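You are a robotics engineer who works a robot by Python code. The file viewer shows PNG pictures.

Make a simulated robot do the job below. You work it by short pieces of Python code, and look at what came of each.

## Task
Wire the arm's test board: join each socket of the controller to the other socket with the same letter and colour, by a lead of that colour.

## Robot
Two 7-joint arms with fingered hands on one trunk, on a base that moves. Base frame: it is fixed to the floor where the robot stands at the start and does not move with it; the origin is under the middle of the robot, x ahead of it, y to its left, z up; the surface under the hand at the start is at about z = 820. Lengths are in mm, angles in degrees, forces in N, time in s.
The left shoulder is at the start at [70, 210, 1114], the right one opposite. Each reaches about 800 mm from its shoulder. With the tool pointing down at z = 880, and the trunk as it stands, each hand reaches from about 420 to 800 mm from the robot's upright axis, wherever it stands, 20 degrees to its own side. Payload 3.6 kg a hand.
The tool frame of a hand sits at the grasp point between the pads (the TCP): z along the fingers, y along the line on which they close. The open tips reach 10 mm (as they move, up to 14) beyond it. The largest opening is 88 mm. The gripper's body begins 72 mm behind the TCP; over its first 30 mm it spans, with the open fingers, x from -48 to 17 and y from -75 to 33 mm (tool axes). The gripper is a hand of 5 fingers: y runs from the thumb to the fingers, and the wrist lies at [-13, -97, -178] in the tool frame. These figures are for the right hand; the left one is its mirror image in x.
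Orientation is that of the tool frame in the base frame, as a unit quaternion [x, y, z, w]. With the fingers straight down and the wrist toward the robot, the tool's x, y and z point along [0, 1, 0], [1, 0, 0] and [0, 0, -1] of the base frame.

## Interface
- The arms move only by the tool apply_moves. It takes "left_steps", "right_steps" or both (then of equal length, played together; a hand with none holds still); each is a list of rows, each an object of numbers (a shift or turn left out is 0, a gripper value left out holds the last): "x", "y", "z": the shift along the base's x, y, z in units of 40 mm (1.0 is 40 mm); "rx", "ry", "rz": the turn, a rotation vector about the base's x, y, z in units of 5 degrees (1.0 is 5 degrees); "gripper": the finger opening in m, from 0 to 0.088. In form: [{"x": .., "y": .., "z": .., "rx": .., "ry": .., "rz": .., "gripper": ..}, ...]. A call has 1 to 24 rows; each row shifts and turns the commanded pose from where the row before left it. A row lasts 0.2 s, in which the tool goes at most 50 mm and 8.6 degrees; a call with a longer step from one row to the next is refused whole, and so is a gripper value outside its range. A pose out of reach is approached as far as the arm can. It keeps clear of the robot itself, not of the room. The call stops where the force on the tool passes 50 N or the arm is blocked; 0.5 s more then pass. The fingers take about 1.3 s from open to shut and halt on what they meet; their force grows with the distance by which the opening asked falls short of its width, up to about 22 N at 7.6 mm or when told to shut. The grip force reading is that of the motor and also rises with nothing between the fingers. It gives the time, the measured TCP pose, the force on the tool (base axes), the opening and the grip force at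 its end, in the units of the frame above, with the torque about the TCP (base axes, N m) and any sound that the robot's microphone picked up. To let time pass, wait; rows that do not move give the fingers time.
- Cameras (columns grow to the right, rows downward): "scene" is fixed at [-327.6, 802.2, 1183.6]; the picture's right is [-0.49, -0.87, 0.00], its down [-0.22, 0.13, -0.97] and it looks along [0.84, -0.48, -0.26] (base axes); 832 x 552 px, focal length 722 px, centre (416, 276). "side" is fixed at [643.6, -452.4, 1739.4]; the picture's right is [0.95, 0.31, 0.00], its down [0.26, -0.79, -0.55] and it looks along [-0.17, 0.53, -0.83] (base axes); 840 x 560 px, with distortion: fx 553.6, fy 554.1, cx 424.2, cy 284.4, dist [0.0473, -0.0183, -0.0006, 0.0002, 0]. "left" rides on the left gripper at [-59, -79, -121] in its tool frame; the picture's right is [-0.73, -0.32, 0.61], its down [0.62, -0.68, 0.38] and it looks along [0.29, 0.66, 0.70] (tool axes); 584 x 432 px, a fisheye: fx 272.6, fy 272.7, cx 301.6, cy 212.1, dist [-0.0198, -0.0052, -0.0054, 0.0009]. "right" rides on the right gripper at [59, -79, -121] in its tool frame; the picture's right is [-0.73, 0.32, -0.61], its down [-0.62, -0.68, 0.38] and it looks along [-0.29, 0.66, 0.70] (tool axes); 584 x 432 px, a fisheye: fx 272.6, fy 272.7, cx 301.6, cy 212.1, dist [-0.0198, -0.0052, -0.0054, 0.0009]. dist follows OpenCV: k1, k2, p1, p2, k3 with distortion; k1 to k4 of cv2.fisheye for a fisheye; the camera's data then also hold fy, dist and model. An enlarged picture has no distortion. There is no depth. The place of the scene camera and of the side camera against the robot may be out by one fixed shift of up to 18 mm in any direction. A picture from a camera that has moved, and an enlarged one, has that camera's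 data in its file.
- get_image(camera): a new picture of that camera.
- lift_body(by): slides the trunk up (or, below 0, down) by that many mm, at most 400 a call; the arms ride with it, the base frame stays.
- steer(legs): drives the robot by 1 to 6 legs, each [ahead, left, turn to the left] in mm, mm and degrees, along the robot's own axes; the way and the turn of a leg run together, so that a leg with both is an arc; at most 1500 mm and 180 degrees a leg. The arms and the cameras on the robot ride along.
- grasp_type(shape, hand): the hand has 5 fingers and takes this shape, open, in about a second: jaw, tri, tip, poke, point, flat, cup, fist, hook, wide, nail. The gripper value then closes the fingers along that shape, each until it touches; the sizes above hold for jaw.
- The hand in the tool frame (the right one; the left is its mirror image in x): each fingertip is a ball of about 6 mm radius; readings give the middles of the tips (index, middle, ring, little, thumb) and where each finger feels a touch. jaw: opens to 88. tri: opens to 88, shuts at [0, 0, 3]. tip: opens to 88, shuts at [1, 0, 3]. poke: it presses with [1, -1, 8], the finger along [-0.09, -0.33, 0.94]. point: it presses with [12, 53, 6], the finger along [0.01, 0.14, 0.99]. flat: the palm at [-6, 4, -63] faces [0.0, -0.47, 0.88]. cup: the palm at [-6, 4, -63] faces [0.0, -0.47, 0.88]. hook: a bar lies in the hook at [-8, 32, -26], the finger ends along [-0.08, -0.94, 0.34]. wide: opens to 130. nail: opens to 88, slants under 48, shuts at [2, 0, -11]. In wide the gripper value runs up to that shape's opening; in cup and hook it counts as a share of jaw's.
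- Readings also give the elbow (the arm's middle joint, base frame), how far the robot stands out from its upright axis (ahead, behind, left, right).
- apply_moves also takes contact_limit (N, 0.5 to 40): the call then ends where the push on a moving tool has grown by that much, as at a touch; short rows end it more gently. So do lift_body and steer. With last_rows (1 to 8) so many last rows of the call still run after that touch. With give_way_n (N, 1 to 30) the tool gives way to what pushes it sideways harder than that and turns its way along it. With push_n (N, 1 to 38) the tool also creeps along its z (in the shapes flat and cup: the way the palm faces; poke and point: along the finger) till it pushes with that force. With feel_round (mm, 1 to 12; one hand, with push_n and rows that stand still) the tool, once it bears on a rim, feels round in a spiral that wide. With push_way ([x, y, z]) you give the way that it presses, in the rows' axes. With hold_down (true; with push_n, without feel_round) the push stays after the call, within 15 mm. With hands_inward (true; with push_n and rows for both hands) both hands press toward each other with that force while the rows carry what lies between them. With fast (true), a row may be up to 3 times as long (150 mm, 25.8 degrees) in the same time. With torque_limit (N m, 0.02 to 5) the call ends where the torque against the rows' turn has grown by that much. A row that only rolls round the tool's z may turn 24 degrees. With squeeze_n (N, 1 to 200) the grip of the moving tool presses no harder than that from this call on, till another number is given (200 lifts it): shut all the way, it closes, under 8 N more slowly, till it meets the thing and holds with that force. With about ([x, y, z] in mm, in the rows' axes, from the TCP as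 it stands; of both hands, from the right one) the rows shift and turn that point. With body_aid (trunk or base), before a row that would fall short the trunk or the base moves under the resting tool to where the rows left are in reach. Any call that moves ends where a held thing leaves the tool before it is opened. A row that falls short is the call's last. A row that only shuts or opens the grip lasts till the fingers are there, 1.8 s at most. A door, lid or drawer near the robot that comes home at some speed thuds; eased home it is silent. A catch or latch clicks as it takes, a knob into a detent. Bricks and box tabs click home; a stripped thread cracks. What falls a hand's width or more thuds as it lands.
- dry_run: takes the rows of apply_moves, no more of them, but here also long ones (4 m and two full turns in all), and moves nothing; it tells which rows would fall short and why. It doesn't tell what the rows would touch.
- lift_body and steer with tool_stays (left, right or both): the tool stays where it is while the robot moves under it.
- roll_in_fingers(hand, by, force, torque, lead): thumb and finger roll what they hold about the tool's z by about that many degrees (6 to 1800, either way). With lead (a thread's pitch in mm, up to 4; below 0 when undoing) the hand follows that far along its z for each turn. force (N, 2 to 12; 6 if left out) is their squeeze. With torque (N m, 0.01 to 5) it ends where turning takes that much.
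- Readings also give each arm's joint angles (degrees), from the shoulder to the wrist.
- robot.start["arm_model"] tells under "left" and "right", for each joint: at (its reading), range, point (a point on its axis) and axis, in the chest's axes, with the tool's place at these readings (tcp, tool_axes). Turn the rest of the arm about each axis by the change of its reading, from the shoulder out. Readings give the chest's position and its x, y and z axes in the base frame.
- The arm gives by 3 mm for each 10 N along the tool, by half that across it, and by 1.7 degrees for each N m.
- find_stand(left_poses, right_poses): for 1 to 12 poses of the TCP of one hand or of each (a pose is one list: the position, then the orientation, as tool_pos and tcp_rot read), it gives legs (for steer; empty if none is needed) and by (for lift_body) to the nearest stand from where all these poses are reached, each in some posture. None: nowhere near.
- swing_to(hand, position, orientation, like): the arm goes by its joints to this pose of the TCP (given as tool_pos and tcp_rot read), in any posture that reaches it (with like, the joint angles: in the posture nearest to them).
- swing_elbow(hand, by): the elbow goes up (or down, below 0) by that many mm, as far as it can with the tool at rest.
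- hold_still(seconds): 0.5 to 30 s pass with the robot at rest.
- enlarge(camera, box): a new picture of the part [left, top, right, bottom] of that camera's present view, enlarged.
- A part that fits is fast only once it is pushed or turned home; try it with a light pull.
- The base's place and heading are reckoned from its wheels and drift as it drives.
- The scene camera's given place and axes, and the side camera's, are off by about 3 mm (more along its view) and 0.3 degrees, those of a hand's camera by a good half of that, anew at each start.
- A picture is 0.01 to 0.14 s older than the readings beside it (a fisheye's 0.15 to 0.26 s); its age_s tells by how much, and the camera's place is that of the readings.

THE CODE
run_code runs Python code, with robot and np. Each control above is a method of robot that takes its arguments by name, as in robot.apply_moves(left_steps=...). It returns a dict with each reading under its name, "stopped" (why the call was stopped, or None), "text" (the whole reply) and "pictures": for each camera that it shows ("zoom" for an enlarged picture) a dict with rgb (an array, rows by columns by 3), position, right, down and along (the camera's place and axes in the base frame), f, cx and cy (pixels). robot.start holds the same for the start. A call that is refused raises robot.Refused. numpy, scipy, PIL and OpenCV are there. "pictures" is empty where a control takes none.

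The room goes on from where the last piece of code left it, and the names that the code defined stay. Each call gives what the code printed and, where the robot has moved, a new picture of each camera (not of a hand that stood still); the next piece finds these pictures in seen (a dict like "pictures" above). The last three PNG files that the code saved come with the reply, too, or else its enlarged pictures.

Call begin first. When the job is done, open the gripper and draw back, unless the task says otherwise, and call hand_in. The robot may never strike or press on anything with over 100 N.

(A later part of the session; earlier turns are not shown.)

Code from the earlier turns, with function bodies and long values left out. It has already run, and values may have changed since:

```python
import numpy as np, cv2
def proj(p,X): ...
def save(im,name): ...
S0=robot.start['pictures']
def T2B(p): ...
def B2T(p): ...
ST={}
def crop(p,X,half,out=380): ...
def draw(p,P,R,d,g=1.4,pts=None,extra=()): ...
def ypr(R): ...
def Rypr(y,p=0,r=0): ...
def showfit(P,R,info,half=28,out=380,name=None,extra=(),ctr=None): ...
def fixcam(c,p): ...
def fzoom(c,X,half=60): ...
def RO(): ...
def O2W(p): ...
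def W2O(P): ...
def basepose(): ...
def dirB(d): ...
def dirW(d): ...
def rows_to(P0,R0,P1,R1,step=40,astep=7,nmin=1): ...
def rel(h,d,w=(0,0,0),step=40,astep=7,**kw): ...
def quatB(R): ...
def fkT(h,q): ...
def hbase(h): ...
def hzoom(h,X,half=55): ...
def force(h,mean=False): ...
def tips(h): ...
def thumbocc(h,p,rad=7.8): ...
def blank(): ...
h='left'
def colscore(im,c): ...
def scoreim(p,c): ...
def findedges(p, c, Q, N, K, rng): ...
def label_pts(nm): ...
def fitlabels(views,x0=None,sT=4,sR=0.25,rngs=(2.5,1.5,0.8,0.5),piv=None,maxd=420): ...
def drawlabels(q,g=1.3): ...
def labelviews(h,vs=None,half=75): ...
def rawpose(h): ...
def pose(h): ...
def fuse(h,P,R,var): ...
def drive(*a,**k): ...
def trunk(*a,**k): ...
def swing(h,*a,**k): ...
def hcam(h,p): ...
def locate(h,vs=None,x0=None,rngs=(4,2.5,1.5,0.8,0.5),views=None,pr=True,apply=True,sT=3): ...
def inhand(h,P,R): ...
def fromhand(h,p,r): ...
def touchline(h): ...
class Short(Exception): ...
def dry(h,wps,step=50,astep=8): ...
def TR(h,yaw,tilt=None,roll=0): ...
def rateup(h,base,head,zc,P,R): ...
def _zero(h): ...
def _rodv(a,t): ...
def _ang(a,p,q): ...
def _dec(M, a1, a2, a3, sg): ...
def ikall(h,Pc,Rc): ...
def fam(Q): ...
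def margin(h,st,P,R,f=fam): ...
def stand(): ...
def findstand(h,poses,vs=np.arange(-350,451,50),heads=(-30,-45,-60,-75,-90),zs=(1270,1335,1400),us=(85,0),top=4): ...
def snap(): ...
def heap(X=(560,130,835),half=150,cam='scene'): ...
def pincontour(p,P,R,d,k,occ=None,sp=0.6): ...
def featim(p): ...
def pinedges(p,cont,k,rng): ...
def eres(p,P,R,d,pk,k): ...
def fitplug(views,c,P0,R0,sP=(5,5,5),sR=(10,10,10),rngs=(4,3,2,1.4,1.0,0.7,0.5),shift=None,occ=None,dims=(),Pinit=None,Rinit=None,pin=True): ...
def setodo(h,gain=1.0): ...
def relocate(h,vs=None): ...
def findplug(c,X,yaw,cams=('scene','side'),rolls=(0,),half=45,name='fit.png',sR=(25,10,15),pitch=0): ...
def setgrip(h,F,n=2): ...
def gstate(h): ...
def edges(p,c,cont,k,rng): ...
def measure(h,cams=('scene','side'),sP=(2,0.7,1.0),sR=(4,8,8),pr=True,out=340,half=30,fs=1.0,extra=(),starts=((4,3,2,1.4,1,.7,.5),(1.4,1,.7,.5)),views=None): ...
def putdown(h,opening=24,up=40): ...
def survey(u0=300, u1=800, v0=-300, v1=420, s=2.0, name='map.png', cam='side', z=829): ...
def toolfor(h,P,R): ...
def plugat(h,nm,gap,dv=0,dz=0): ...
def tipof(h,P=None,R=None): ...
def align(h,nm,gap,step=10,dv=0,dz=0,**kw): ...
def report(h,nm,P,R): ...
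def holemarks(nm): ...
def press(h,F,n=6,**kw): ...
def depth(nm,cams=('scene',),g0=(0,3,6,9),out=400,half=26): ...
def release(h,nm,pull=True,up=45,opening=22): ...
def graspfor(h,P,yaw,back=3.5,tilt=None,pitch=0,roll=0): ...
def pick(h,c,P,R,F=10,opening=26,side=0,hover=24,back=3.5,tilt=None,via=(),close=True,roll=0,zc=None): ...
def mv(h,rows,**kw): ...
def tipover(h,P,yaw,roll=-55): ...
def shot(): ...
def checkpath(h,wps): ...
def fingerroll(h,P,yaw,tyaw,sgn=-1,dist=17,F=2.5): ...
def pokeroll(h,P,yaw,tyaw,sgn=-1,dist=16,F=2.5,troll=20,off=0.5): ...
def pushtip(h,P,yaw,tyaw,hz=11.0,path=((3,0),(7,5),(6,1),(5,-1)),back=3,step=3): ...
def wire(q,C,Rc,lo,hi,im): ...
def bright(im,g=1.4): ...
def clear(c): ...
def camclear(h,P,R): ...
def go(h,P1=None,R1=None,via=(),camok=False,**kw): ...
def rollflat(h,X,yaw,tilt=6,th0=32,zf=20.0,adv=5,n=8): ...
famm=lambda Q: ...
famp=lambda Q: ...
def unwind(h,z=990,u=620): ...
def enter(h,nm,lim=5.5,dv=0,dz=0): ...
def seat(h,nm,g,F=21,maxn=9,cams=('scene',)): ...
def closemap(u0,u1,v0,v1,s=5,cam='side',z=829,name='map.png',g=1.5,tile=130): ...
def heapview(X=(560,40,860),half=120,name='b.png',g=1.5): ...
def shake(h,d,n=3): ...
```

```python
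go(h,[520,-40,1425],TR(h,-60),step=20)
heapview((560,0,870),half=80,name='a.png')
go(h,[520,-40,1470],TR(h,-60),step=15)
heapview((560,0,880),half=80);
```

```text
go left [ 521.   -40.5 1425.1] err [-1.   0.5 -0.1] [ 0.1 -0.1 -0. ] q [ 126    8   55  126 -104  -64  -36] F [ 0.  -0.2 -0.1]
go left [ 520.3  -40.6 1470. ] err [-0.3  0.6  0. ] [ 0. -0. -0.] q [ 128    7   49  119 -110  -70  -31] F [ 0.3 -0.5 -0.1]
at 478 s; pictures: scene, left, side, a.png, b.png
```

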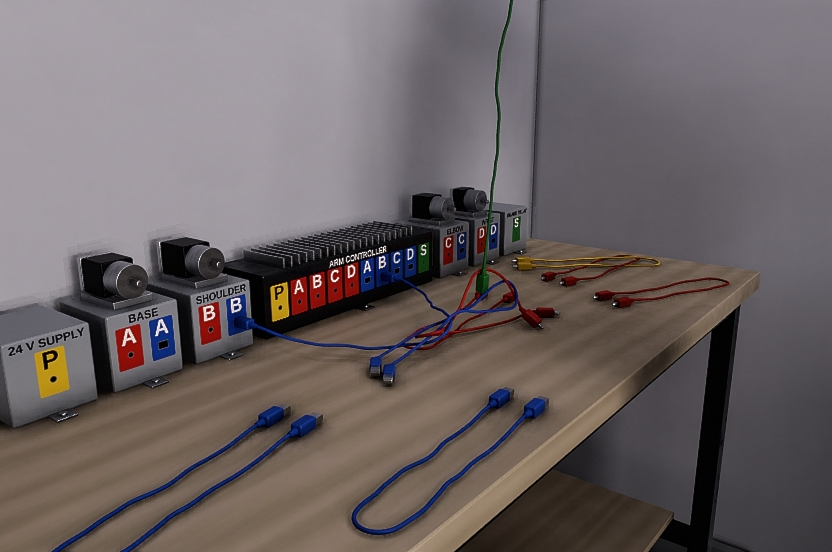

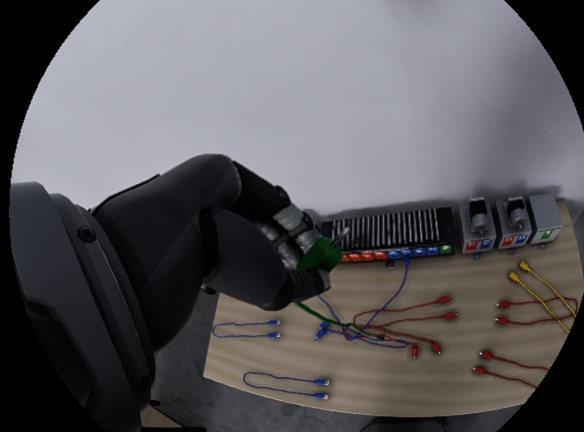

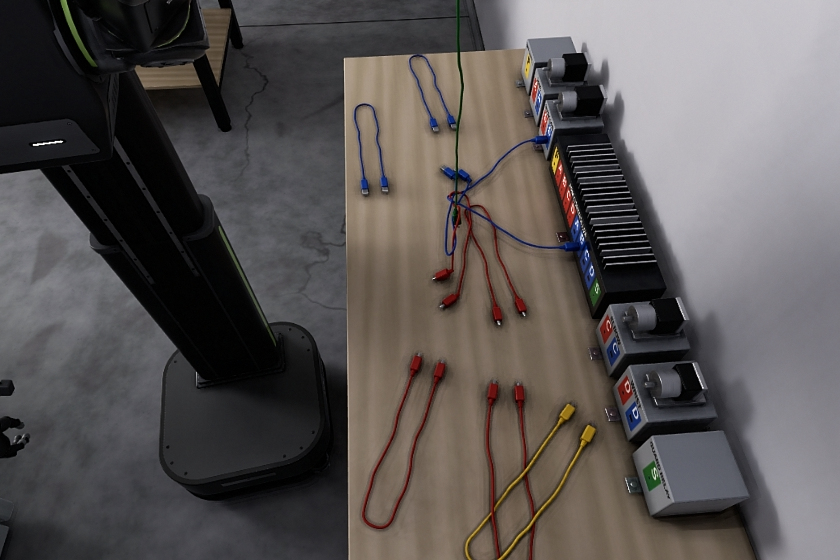

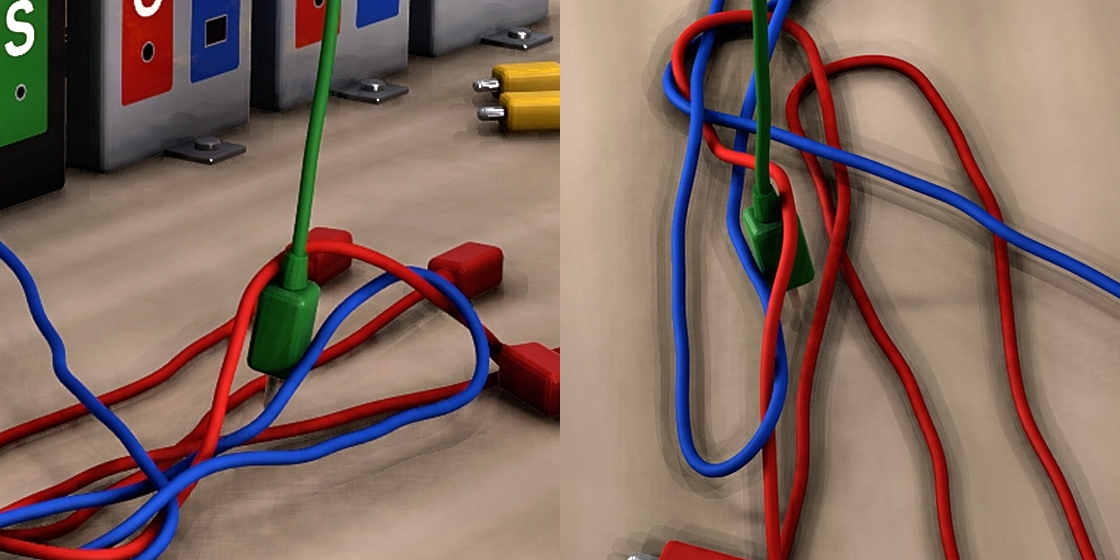

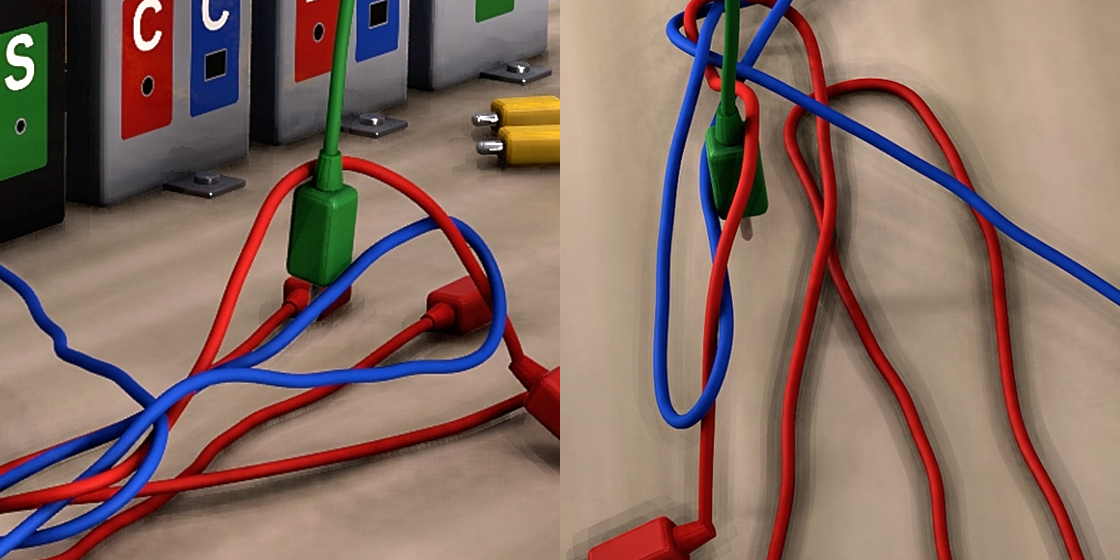

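```python
go(h,[520,-40,1415],TR(h,-60),step=15)
go(h,[490,190,1395],TR(h,-50),via=[([505,70,1410],TR(h,-55))],step=20)
heapview((545,10,870),half=80);
```

```text
go left [ 520.4  -40.1 1415.3] err [-0.4  0.1 -0.3] [ 0. -0. -0.] q [ 126    8   56  127 -103  -64  -37] F [ 0.5 -0.9 -0.4]
go left [ 489.8  190.3 1396. ] err [ 0.2 -0.3 -1. ] [-0.2 -0.1 -0.1] q [157  34  32 116 -99 -61 -60] F [-0.5 -0.4 -0.7]
at 484 s; pictures: scene, left, side, b.png
```

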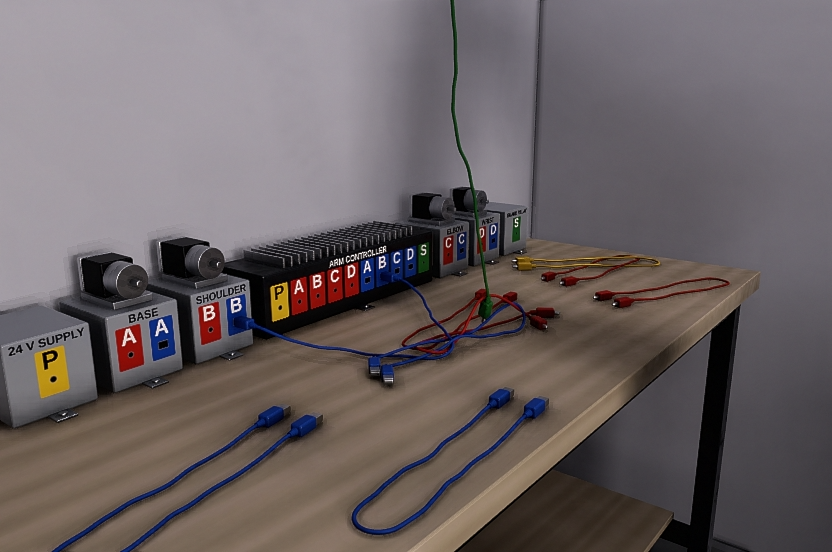

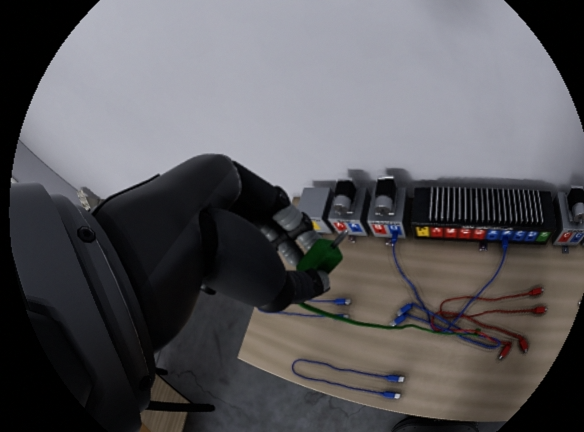

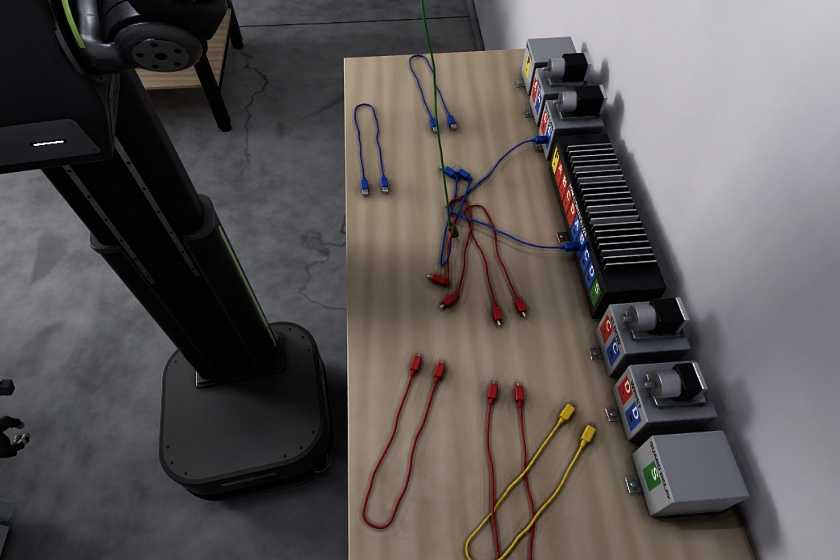

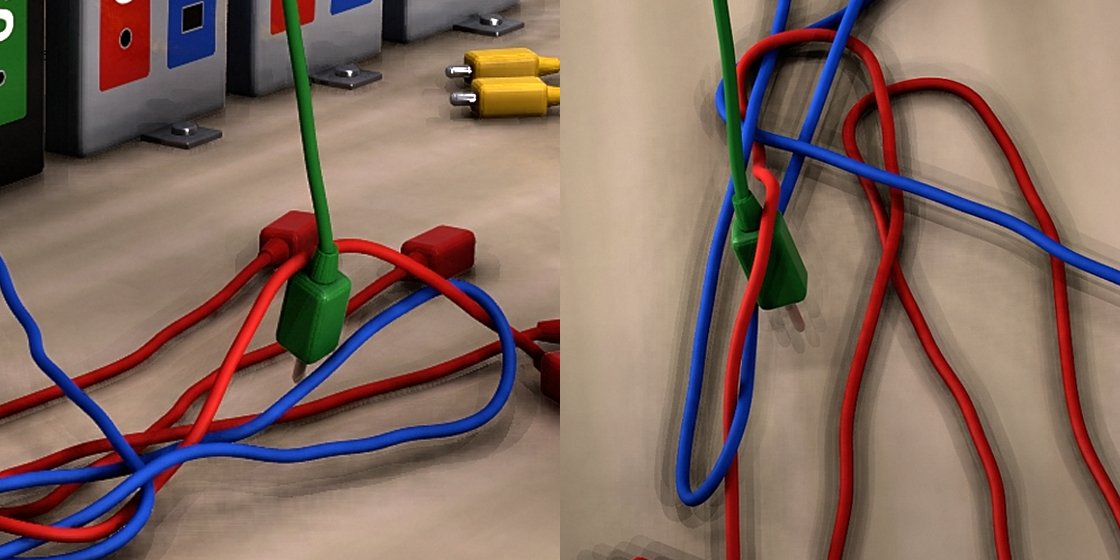

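```python
wps=[([490,20,1400],TR(h,-50)),([450,-70,1310],TR(h,-55)),([430,-160,1200],TR(h,-60)),([480,-250,1080],TR(h,-70)),([485,-340,970],TR(h,-80)),([475,-440,870],TR(h,-85))]
for k in range(1,7): print(k,dry(h,wps[:k])[:200])
blank()
```

```text
1 every row is in reach [4 rows]
2 left hand would fall short: row 6, 7 (row 6: joint 4 at its end (1 is at the shoulder); short by 19.0 mm and 1.0 degrees; the last pose is in reach with the trunk moved by -100.0 mm; with body_aid the
3 left hand would fall short: row 6, 7, 8, 9, 10 (row 6: joint 4 at its end (1 is at the shoulder); short by 19.0 mm and 1.0 degrees; the last pose is in reach with the trunk moved by -200.0 mm; with bo
4 left hand would fall short: row 6, 7, 8, 9, 10, 11 (row 6: joint 4 at its end (1 is at the shoulder); short by 19.0 mm and 1.0 degrees; another posture of the arm reaches the last pose; with body_aid 
5 left hand would fall short: row 6, 7, 8, 9, 10, 11 (row 6: joint 4 at its end (1 is at the shoulder); short by 19.0 mm and 1.0 degrees; another posture of the arm reaches the last pose; with body_aid 
6 left hand would fall short: row 6, 7, 8, 9, 10, 11 (row 6: joint 4 at its end (1 is at the shoulder); short by 19.0 mm and 1.0 degrees; another posture of the arm reaches the last pose; with body_aid
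at 490 s; pictures: scene, side, blank.png
```

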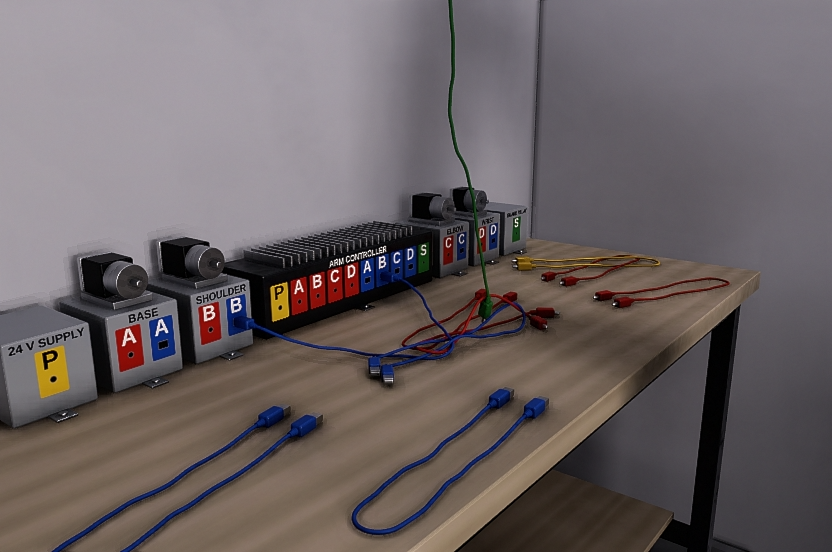

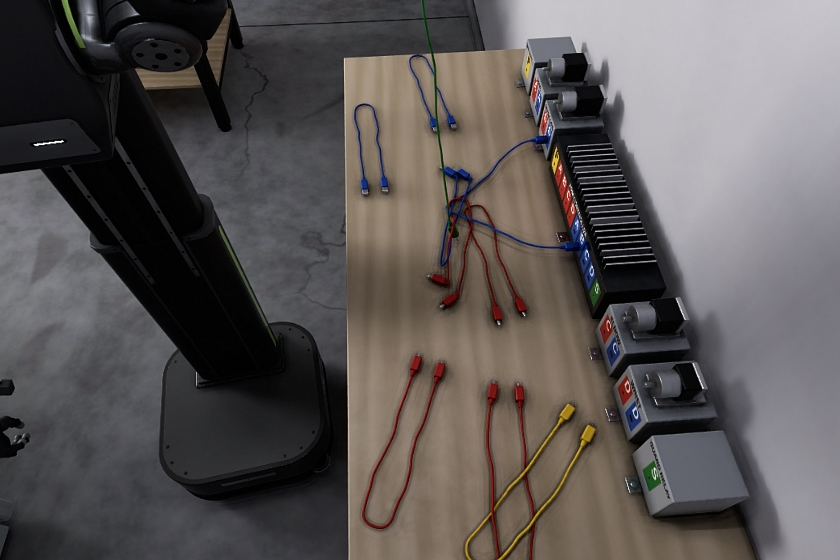

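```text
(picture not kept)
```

```python
go(h,[490,0,1400],TR(h,-50),step=30)
u,v,hd=basepose(); drive(u-120,v,hd); print(pose(h)[0],ST['stands out'])
heapview((525,0,870),half=80);
```

```text
go left [ 488.8   -0.1 1400.4] err [ 1.2  0.1 -0.4] [-0.  -0.1  0.2] q [ 122   12   50  134 -102  -64  -38] F [-0.1  0.3 -0.4]
drive None [-168.5  -28.6  -82.3]
[ 372.23   -1.95 1400.38] [384.0, 267.0, 576.0, 450.0]
at 497 s; pictures: scene, right, left, side, b.png
```

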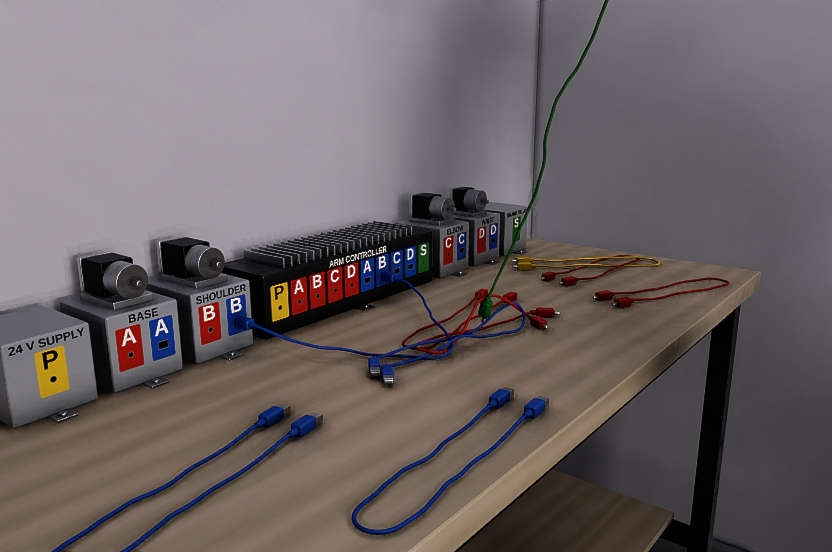

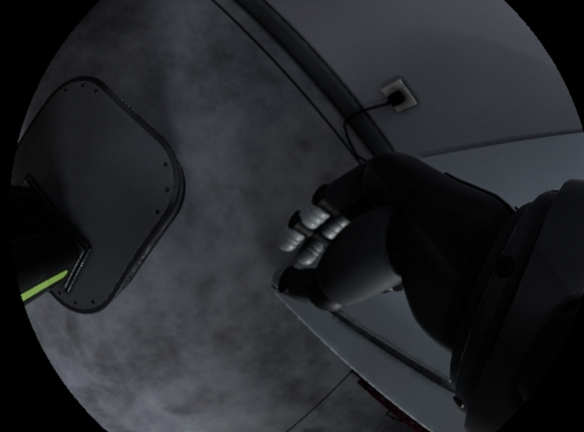

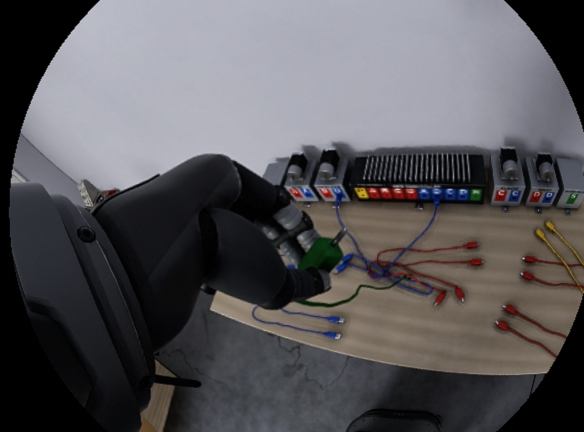

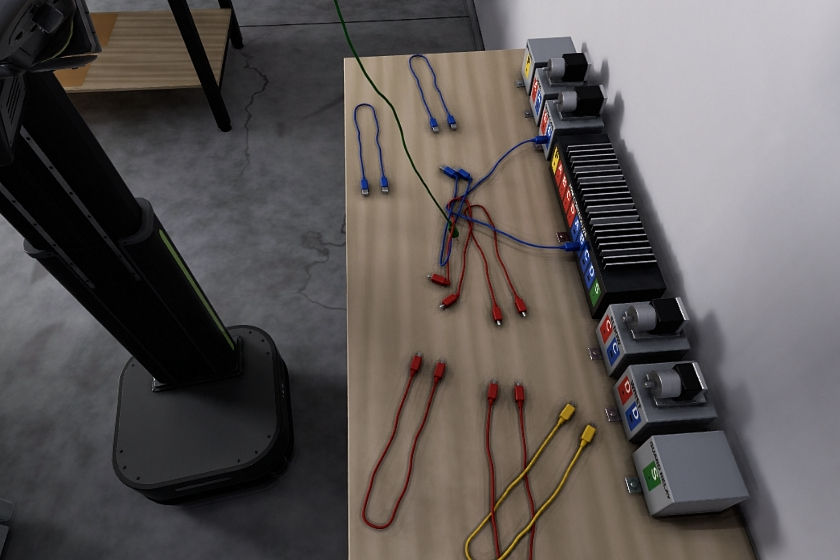

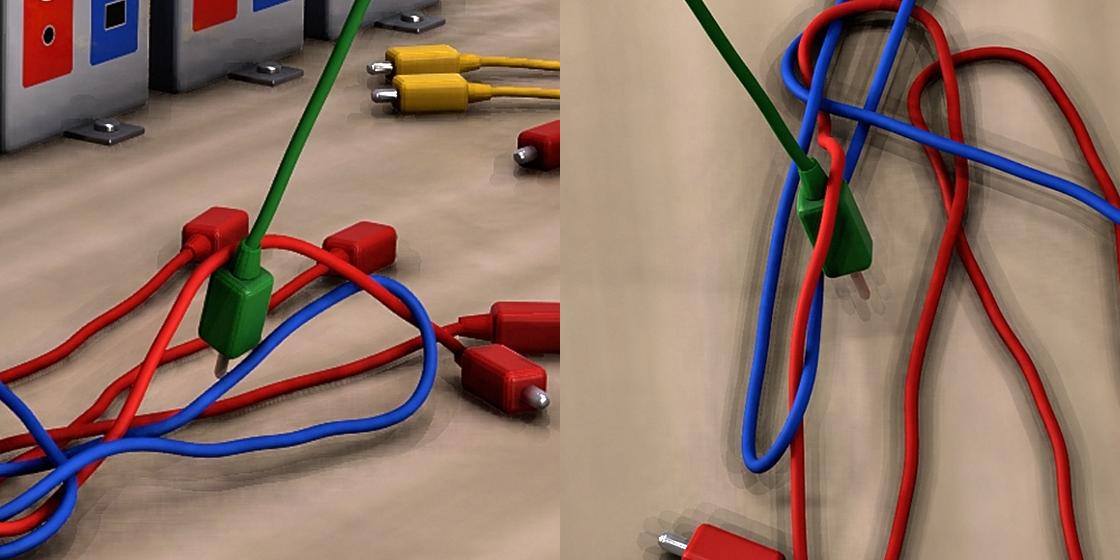

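```python
C=np.array([535,-15,828.])
wps=[([370,-150,1370],TR(h,-55)),([320,-290,1295],TR(h,-65)),([290,-390,1200],TR(h,-75))]
print([round(np.linalg.norm(np.array(p)-C)) for p,_ in wps])
go(h,*wps[-1],via=wps[:-1],step=25)
heapview((515,-15,860),half=80);
```

```text
[582, 583, 582]
Traceback (most recent call last):
  File "code108", line 4, in <module>
    go(h,*wps[-1],via=wps[:-1],step=25)
    ~~^^^^^^^^^^^^^^^^^^^^^^^^^^^^^^^^^
Short: left hand would fall short: row 8, 9, 10, 11 (row 8: joint 2, 6 at its end (1 is at the shoulder); short by 32.0 mm and 2.0 degrees; another posture of the arm reaches the last pose; with body_aid the robot looks for a place from which the rows are in reach) [11 rows]
at 497 s; pictures: scene, side
```

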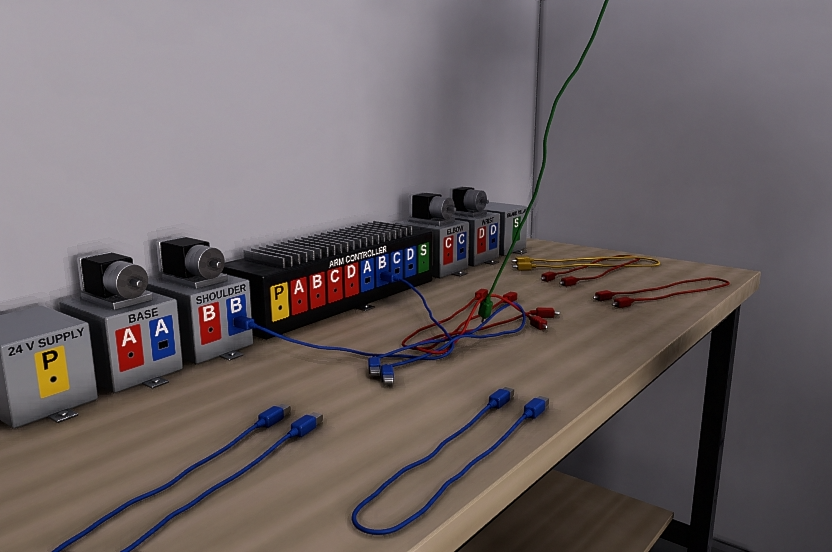

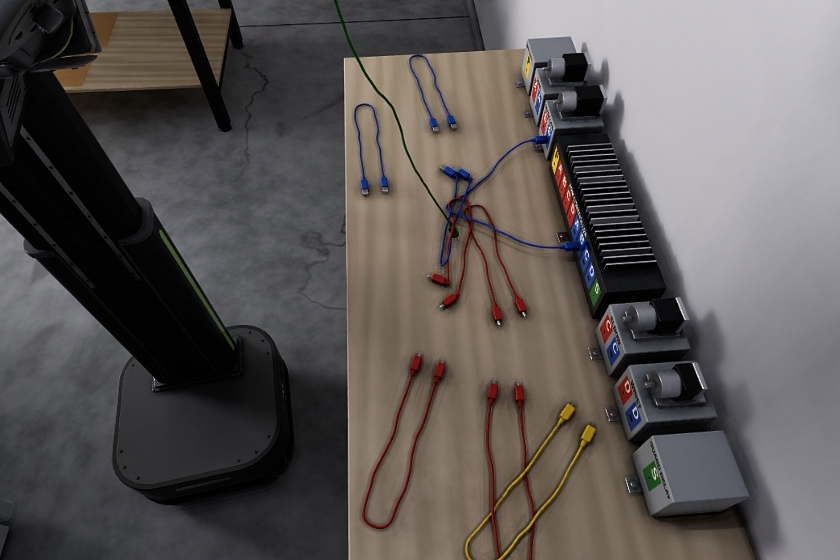

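```python
def turn(a): 
    u,v,hd=basepose(); return drive(u,v,hd+a)
def lift(dz): return trunk(ST['chest position'][2]+dz)
for dz,a in ((-32,-15),(-50,-12),(-80,-11)):
    lift(dz); turn(a); print(pose(h)[0].round(0),np.linalg.norm(pose(h)[0]-C).round(0))
heapview((515,-15,860),half=80);
```

```text
trunk None 1355.7
drive None [-167.6  -31.4  -97.3]
[ 360. -144. 1368.] 582.0
trunk None 1304.1
drive None [-167.4  -29.6 -110.1]
[ 323. -254. 1320.] 587.0
trunk None 1223.7
drive None [-171.8  -29.7 -120.7]
[ 272. -344. 1240.] 589.0
at 507 s; pictures: scene, right, left, side, b.png
```

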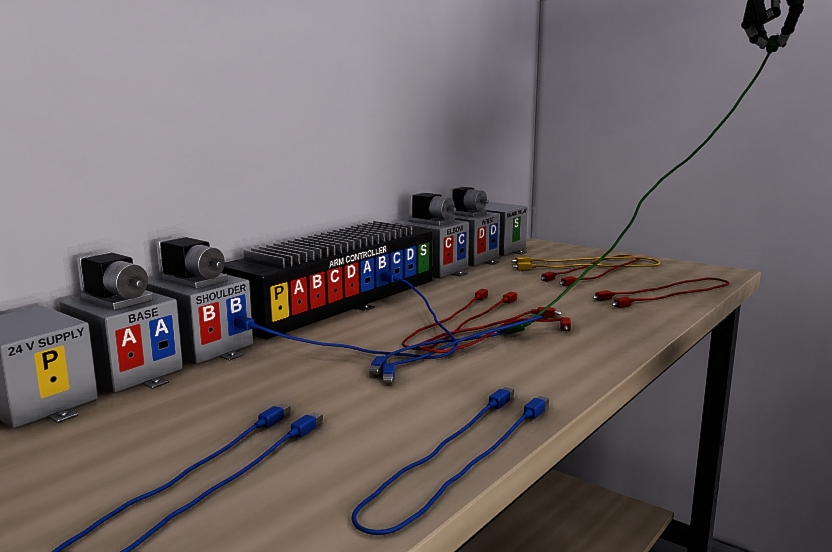

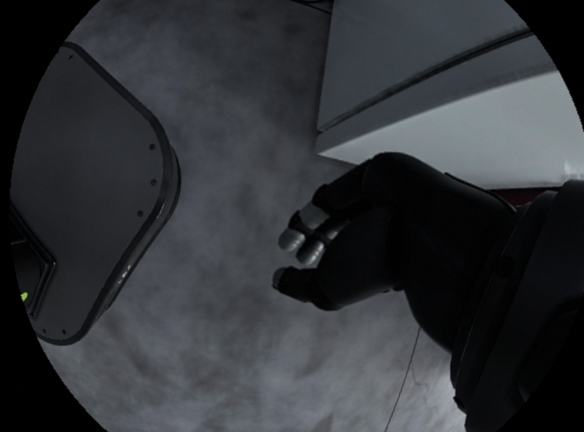

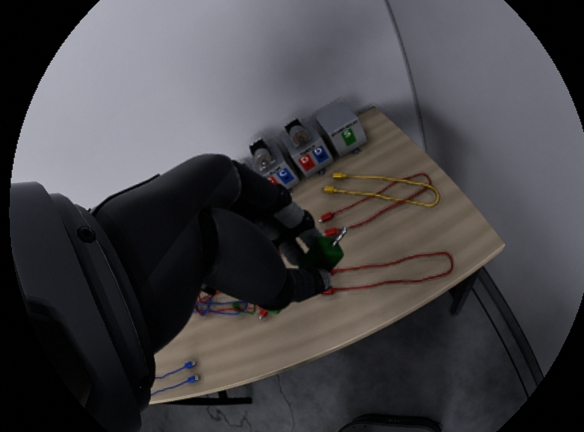

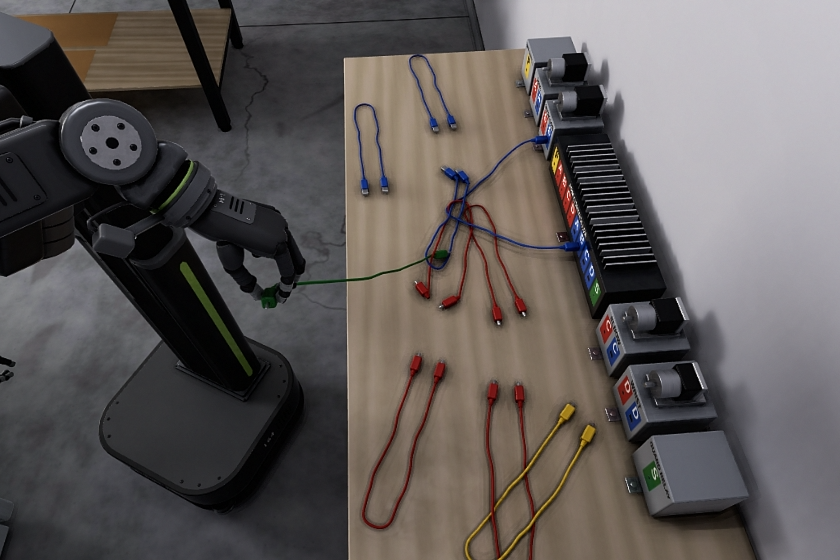

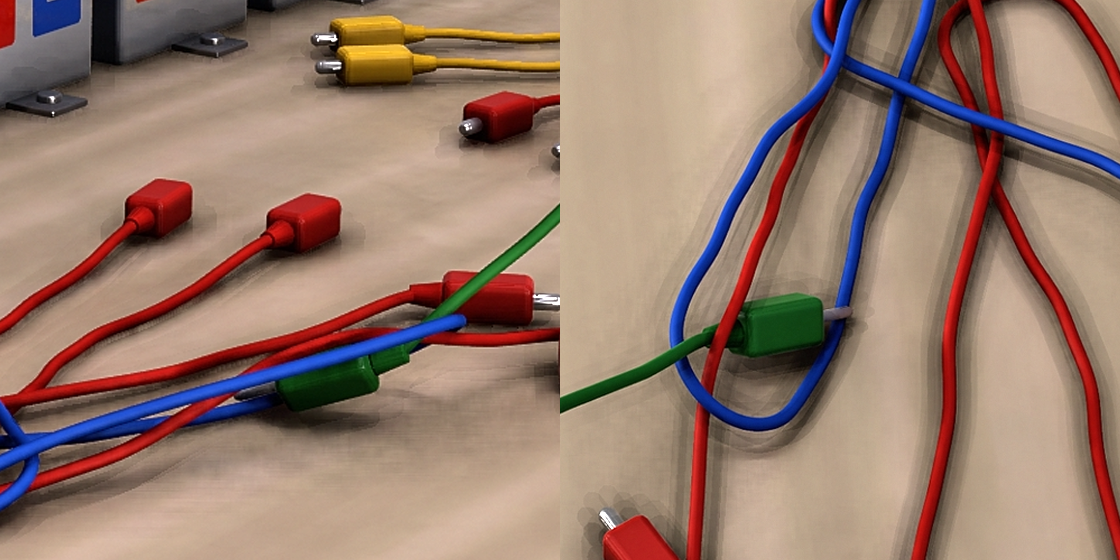

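```python
print(ST[h+'_joint angles'],ypr(pose(h)[1]@TR(h,0).T))
wps=[([340,-420,1150],TR(h,-85)),([400,-480,1000],TR(h,-85)),([440,-510,880],TR(h,-85))]
print([round(np.linalg.norm(np.array(p)-[490,-60,830])) for p,_ in wps])
print(dry(h,wps)[:300]); 
for st in [stand(),(-170,-30,-100,1224),(-120,-100,-100,1300),(-100,-150,-90,1350)]: print(np.round(st),[round(margin(h,st,*w)[0]) for w in wps])
blank()
```

```text
[122.2, 11.7, 50.6, 134.2, -101.9, -64.4, -38.2] [-88.67  -0.09  -0.19]
[504, 462, 456]
every row is in reach [10 rows]
[-172.  -30. -121. 1228.] [21, 39, 34]
[-170  -30 -100 1224] [20, 31, 35]
[-120 -100 -100 1300] [0, 24, 27]
[-100 -150  -90 1350] [-50, 15, 18]
at 508 s; pictures: scene, side, blank.png
```

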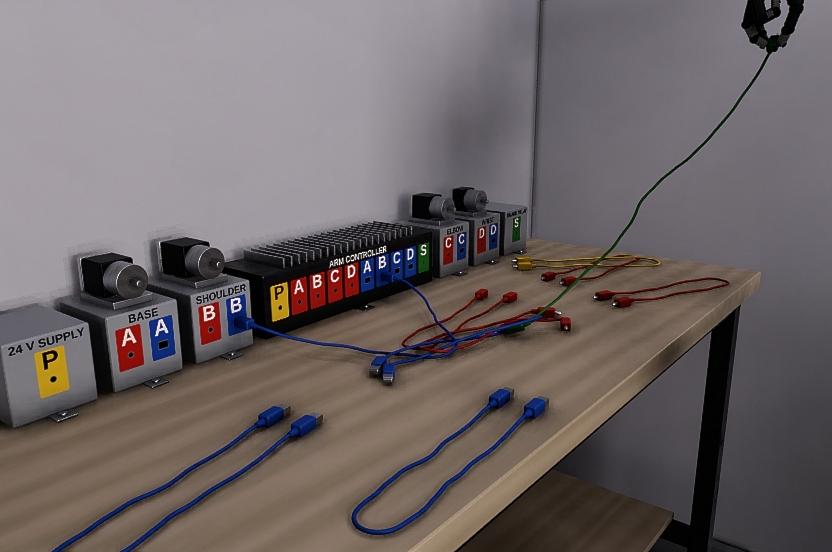

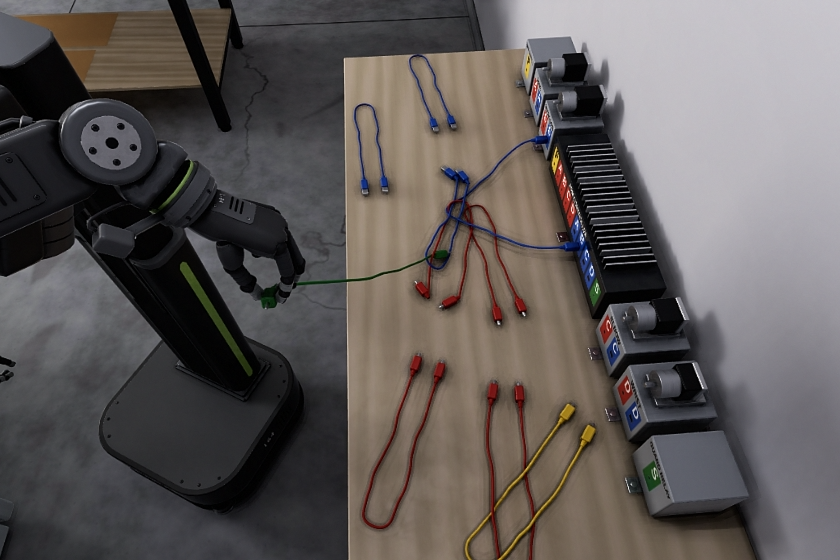

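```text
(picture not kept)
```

```python
wps=[([330,-445,1165],TR(h,-85)),([390,-520,1020],TR(h,-85)),([430,-535,880],TR(h,-80))]
go(h,*wps[-1],via=wps[:-1],step=25)
P,R,inf=measure(h,cams=('side',),sP=(4,2,3),sR=(8,20,15),fs=6); save(inf['im'],'held.png')
```

```text
go left [ 430.4 -535.2  881.5] err [-0.4  0.2 -1.5] [-0.   0.1  0.1] q [ 84  43 121  80 -76 -25  -1] F [ 0.2  0.7 -0.3]
held [ 430.8 -540.6  876.7] [-78.   29.8   0. ] | in hand [ 5.5 -0.5 -4.9] [ 2.2 29.9 -0.1] [(0, 76, 23, 111), (1, 80, 24, 147)] sd [0.1 0.5 0.7 1.1 0.4 0.3] [-0.1  3.6]
at 512 s; pictures: scene, left, side, held.png
```

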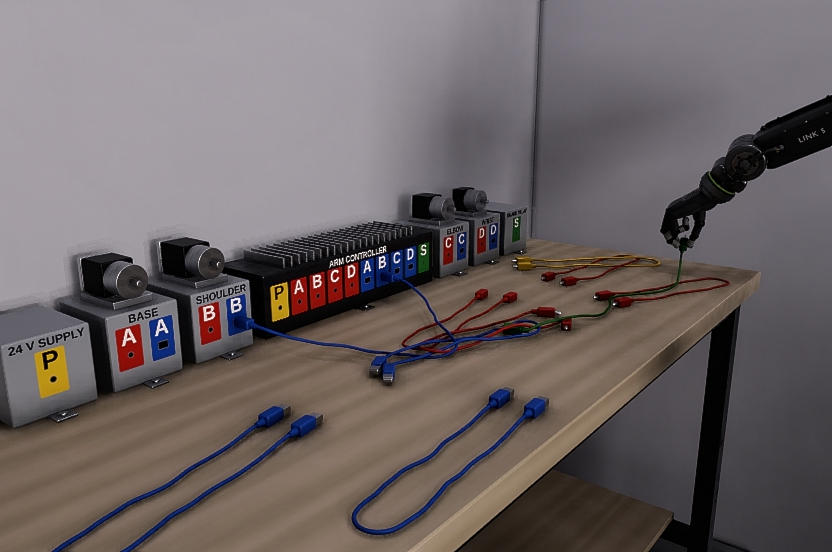

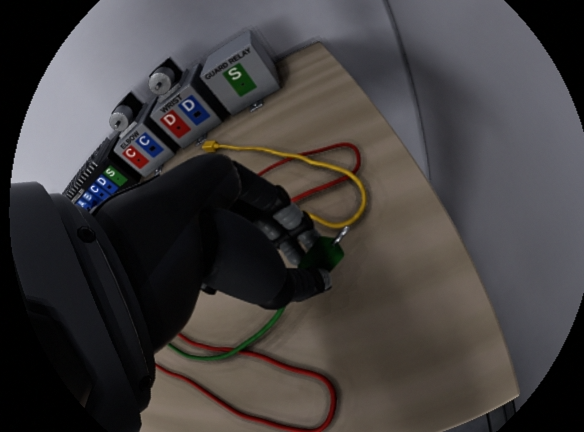

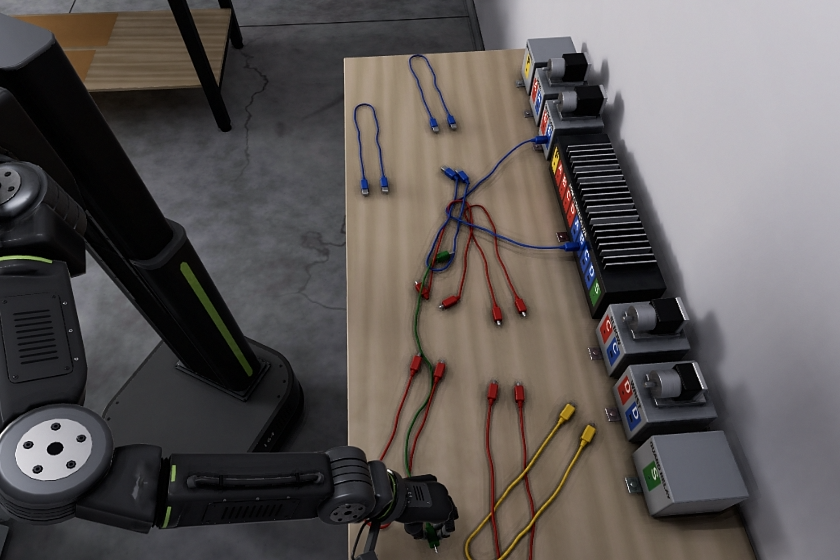

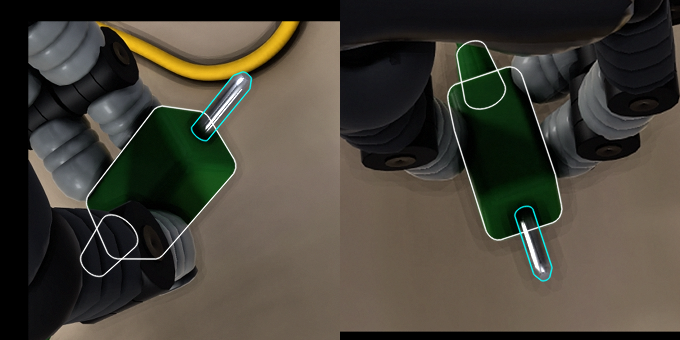

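```python
go(h,[425,-540,860],TR(h,-80,tilt=-5),step=10)
putdown(h,up=60)
trunk(1330); drive(-110,-30,-75)
print(pose(h)[0],ST[h+'_joint angles'])
go(h,[620,120,930],TR(h,0),via=[([560,0,1000],TR(h,-15))])
relocate(h); print(stand())
closemap(400,680,-190,260,s=3.4,tile=140);
```

```text
go left [ 424.6 -539.3  858.9] err [ 0.4 -0.7  1.1] [ 0.2 -0.1  0.1] q [  69   41  118   64 -106  -40   34] F [-0.1  0.1 -0.2]
STOPPED: stopped in row 8 (left hand): touch
down at [ 425.7 -539.6  839.8]
trunk None 1329.8
drive None [-108.5  -35.1  -75.1]
[ 670.93   37.98 1003.78] [75.8, 40.4, 113.1, 69.1, -106.8, -41.1, 29.3]
go left [620.2 120.5 930.5] err [-0.2 -0.5 -0.5] [-0.2 -0.   0.2] q [  61   42  127   73 -101  -36   62] F [-0.4  0.1  0.5]
locate [-0.37  1.1  -0.27 -0.18 -0.06 -0.11] {'n': 110, 'tot': 289, 'med': 0.161, 'labs': ['cAr', 'cBr', 'cCr', 'cDr', 'dBb'], 'sd': array([0.14, 0.21, 0.31, 0.09, 0.12, 0.06])}
(np.float64(-108.91726837132418), np.float64(-33.80730201793811), np.float64(-75.0741969857434), np.float64(1334.627917570795))
at 528 s; pictures: scene, right, left, side, map.png
```

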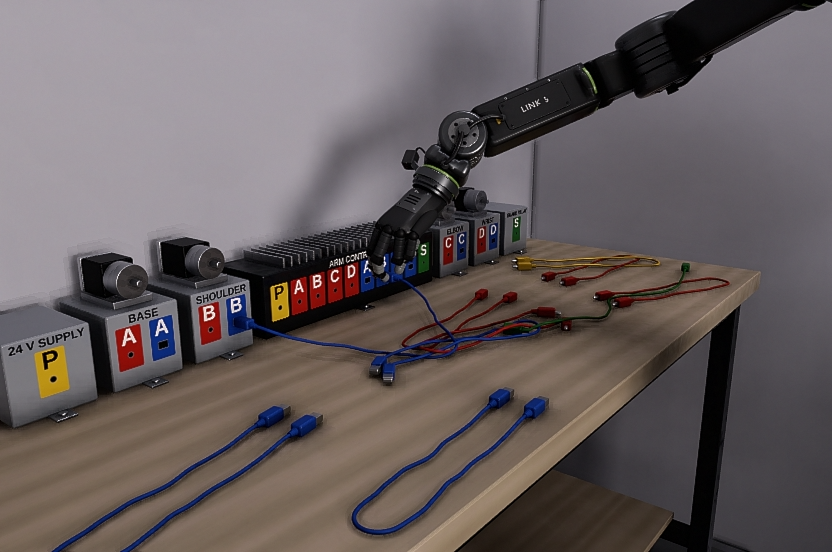

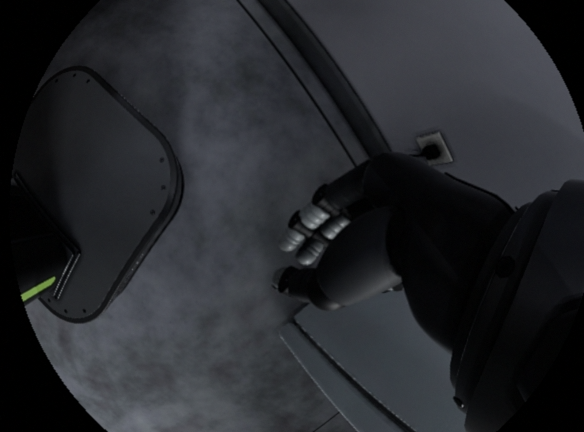

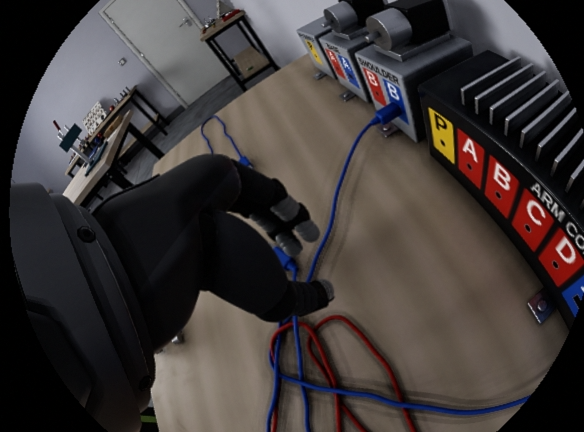

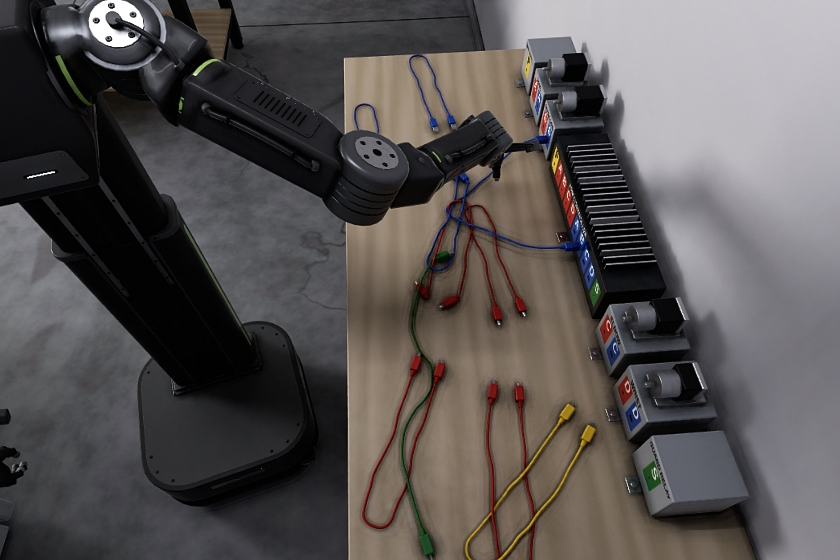

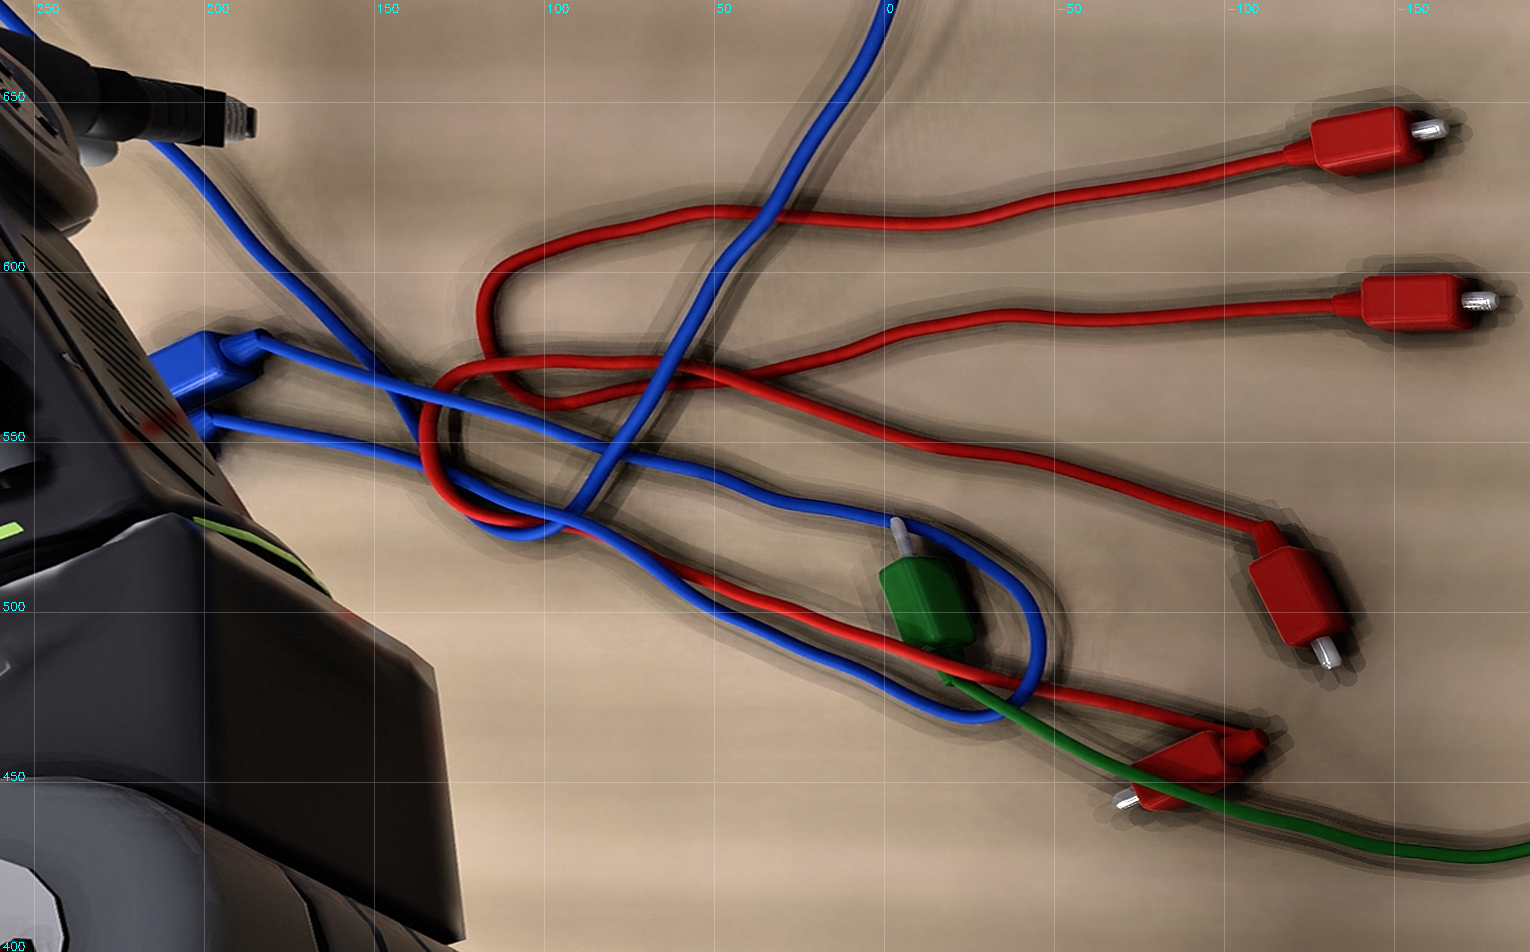

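```python
def ray_pt(uv,z,cam='side',z0=829):
    c=B2T(fixcam(cam,S0[cam])['position']); X=np.array([uv[0],uv[1],z0],float); return c+(X-c)*(z-c[2])/(z0-c[2])
def epi(pts,X,half=70,cam='scene',zs=(826,831,836,841,846,851),name='b.png',out=900):
    p=hzoom(cam,X,50) if cam in('left','right') else fzoom(cam,X,half*1.3); q=crop(p,X,half,out); im=bright(q['rgb'],1.5).copy()
    for uv in pts:
        for z in zs:
            a=proj(q,T2B(ray_pt(uv,z))); cv2.circle(im,tuple(int(t) for t in a),2,(255,255,0),-1); cv2.putText(im,str(z-824),(int(a[0])+4,int(a[1])+3),0,0.35,(255,255,255),1)
    save(im,name)
epi([(490.5,0),(498,22),(508,48)],[495,10,832],half=55)
for st in [stand(),(-110,0,-90,1335),(-110,100,-90,1335),(-150,200,-90,1335)]:
    print(np.round(st),[round(margin(h,st,[498,20,835],TR(h,y,6))[0]) for y in (-110,-100,-90,-75)])
```

```text
[-109.  -34.  -75. 1335.] [6, 13, 19, 24]
[-110    0  -90 1335] [4, 11, 17, 24]
[-110  100  -90 1335] [14, 19, 23, 26]
[-150  200  -90 1335] [23, 28, 31, 31]
at 528 s; pictures: b.png
```

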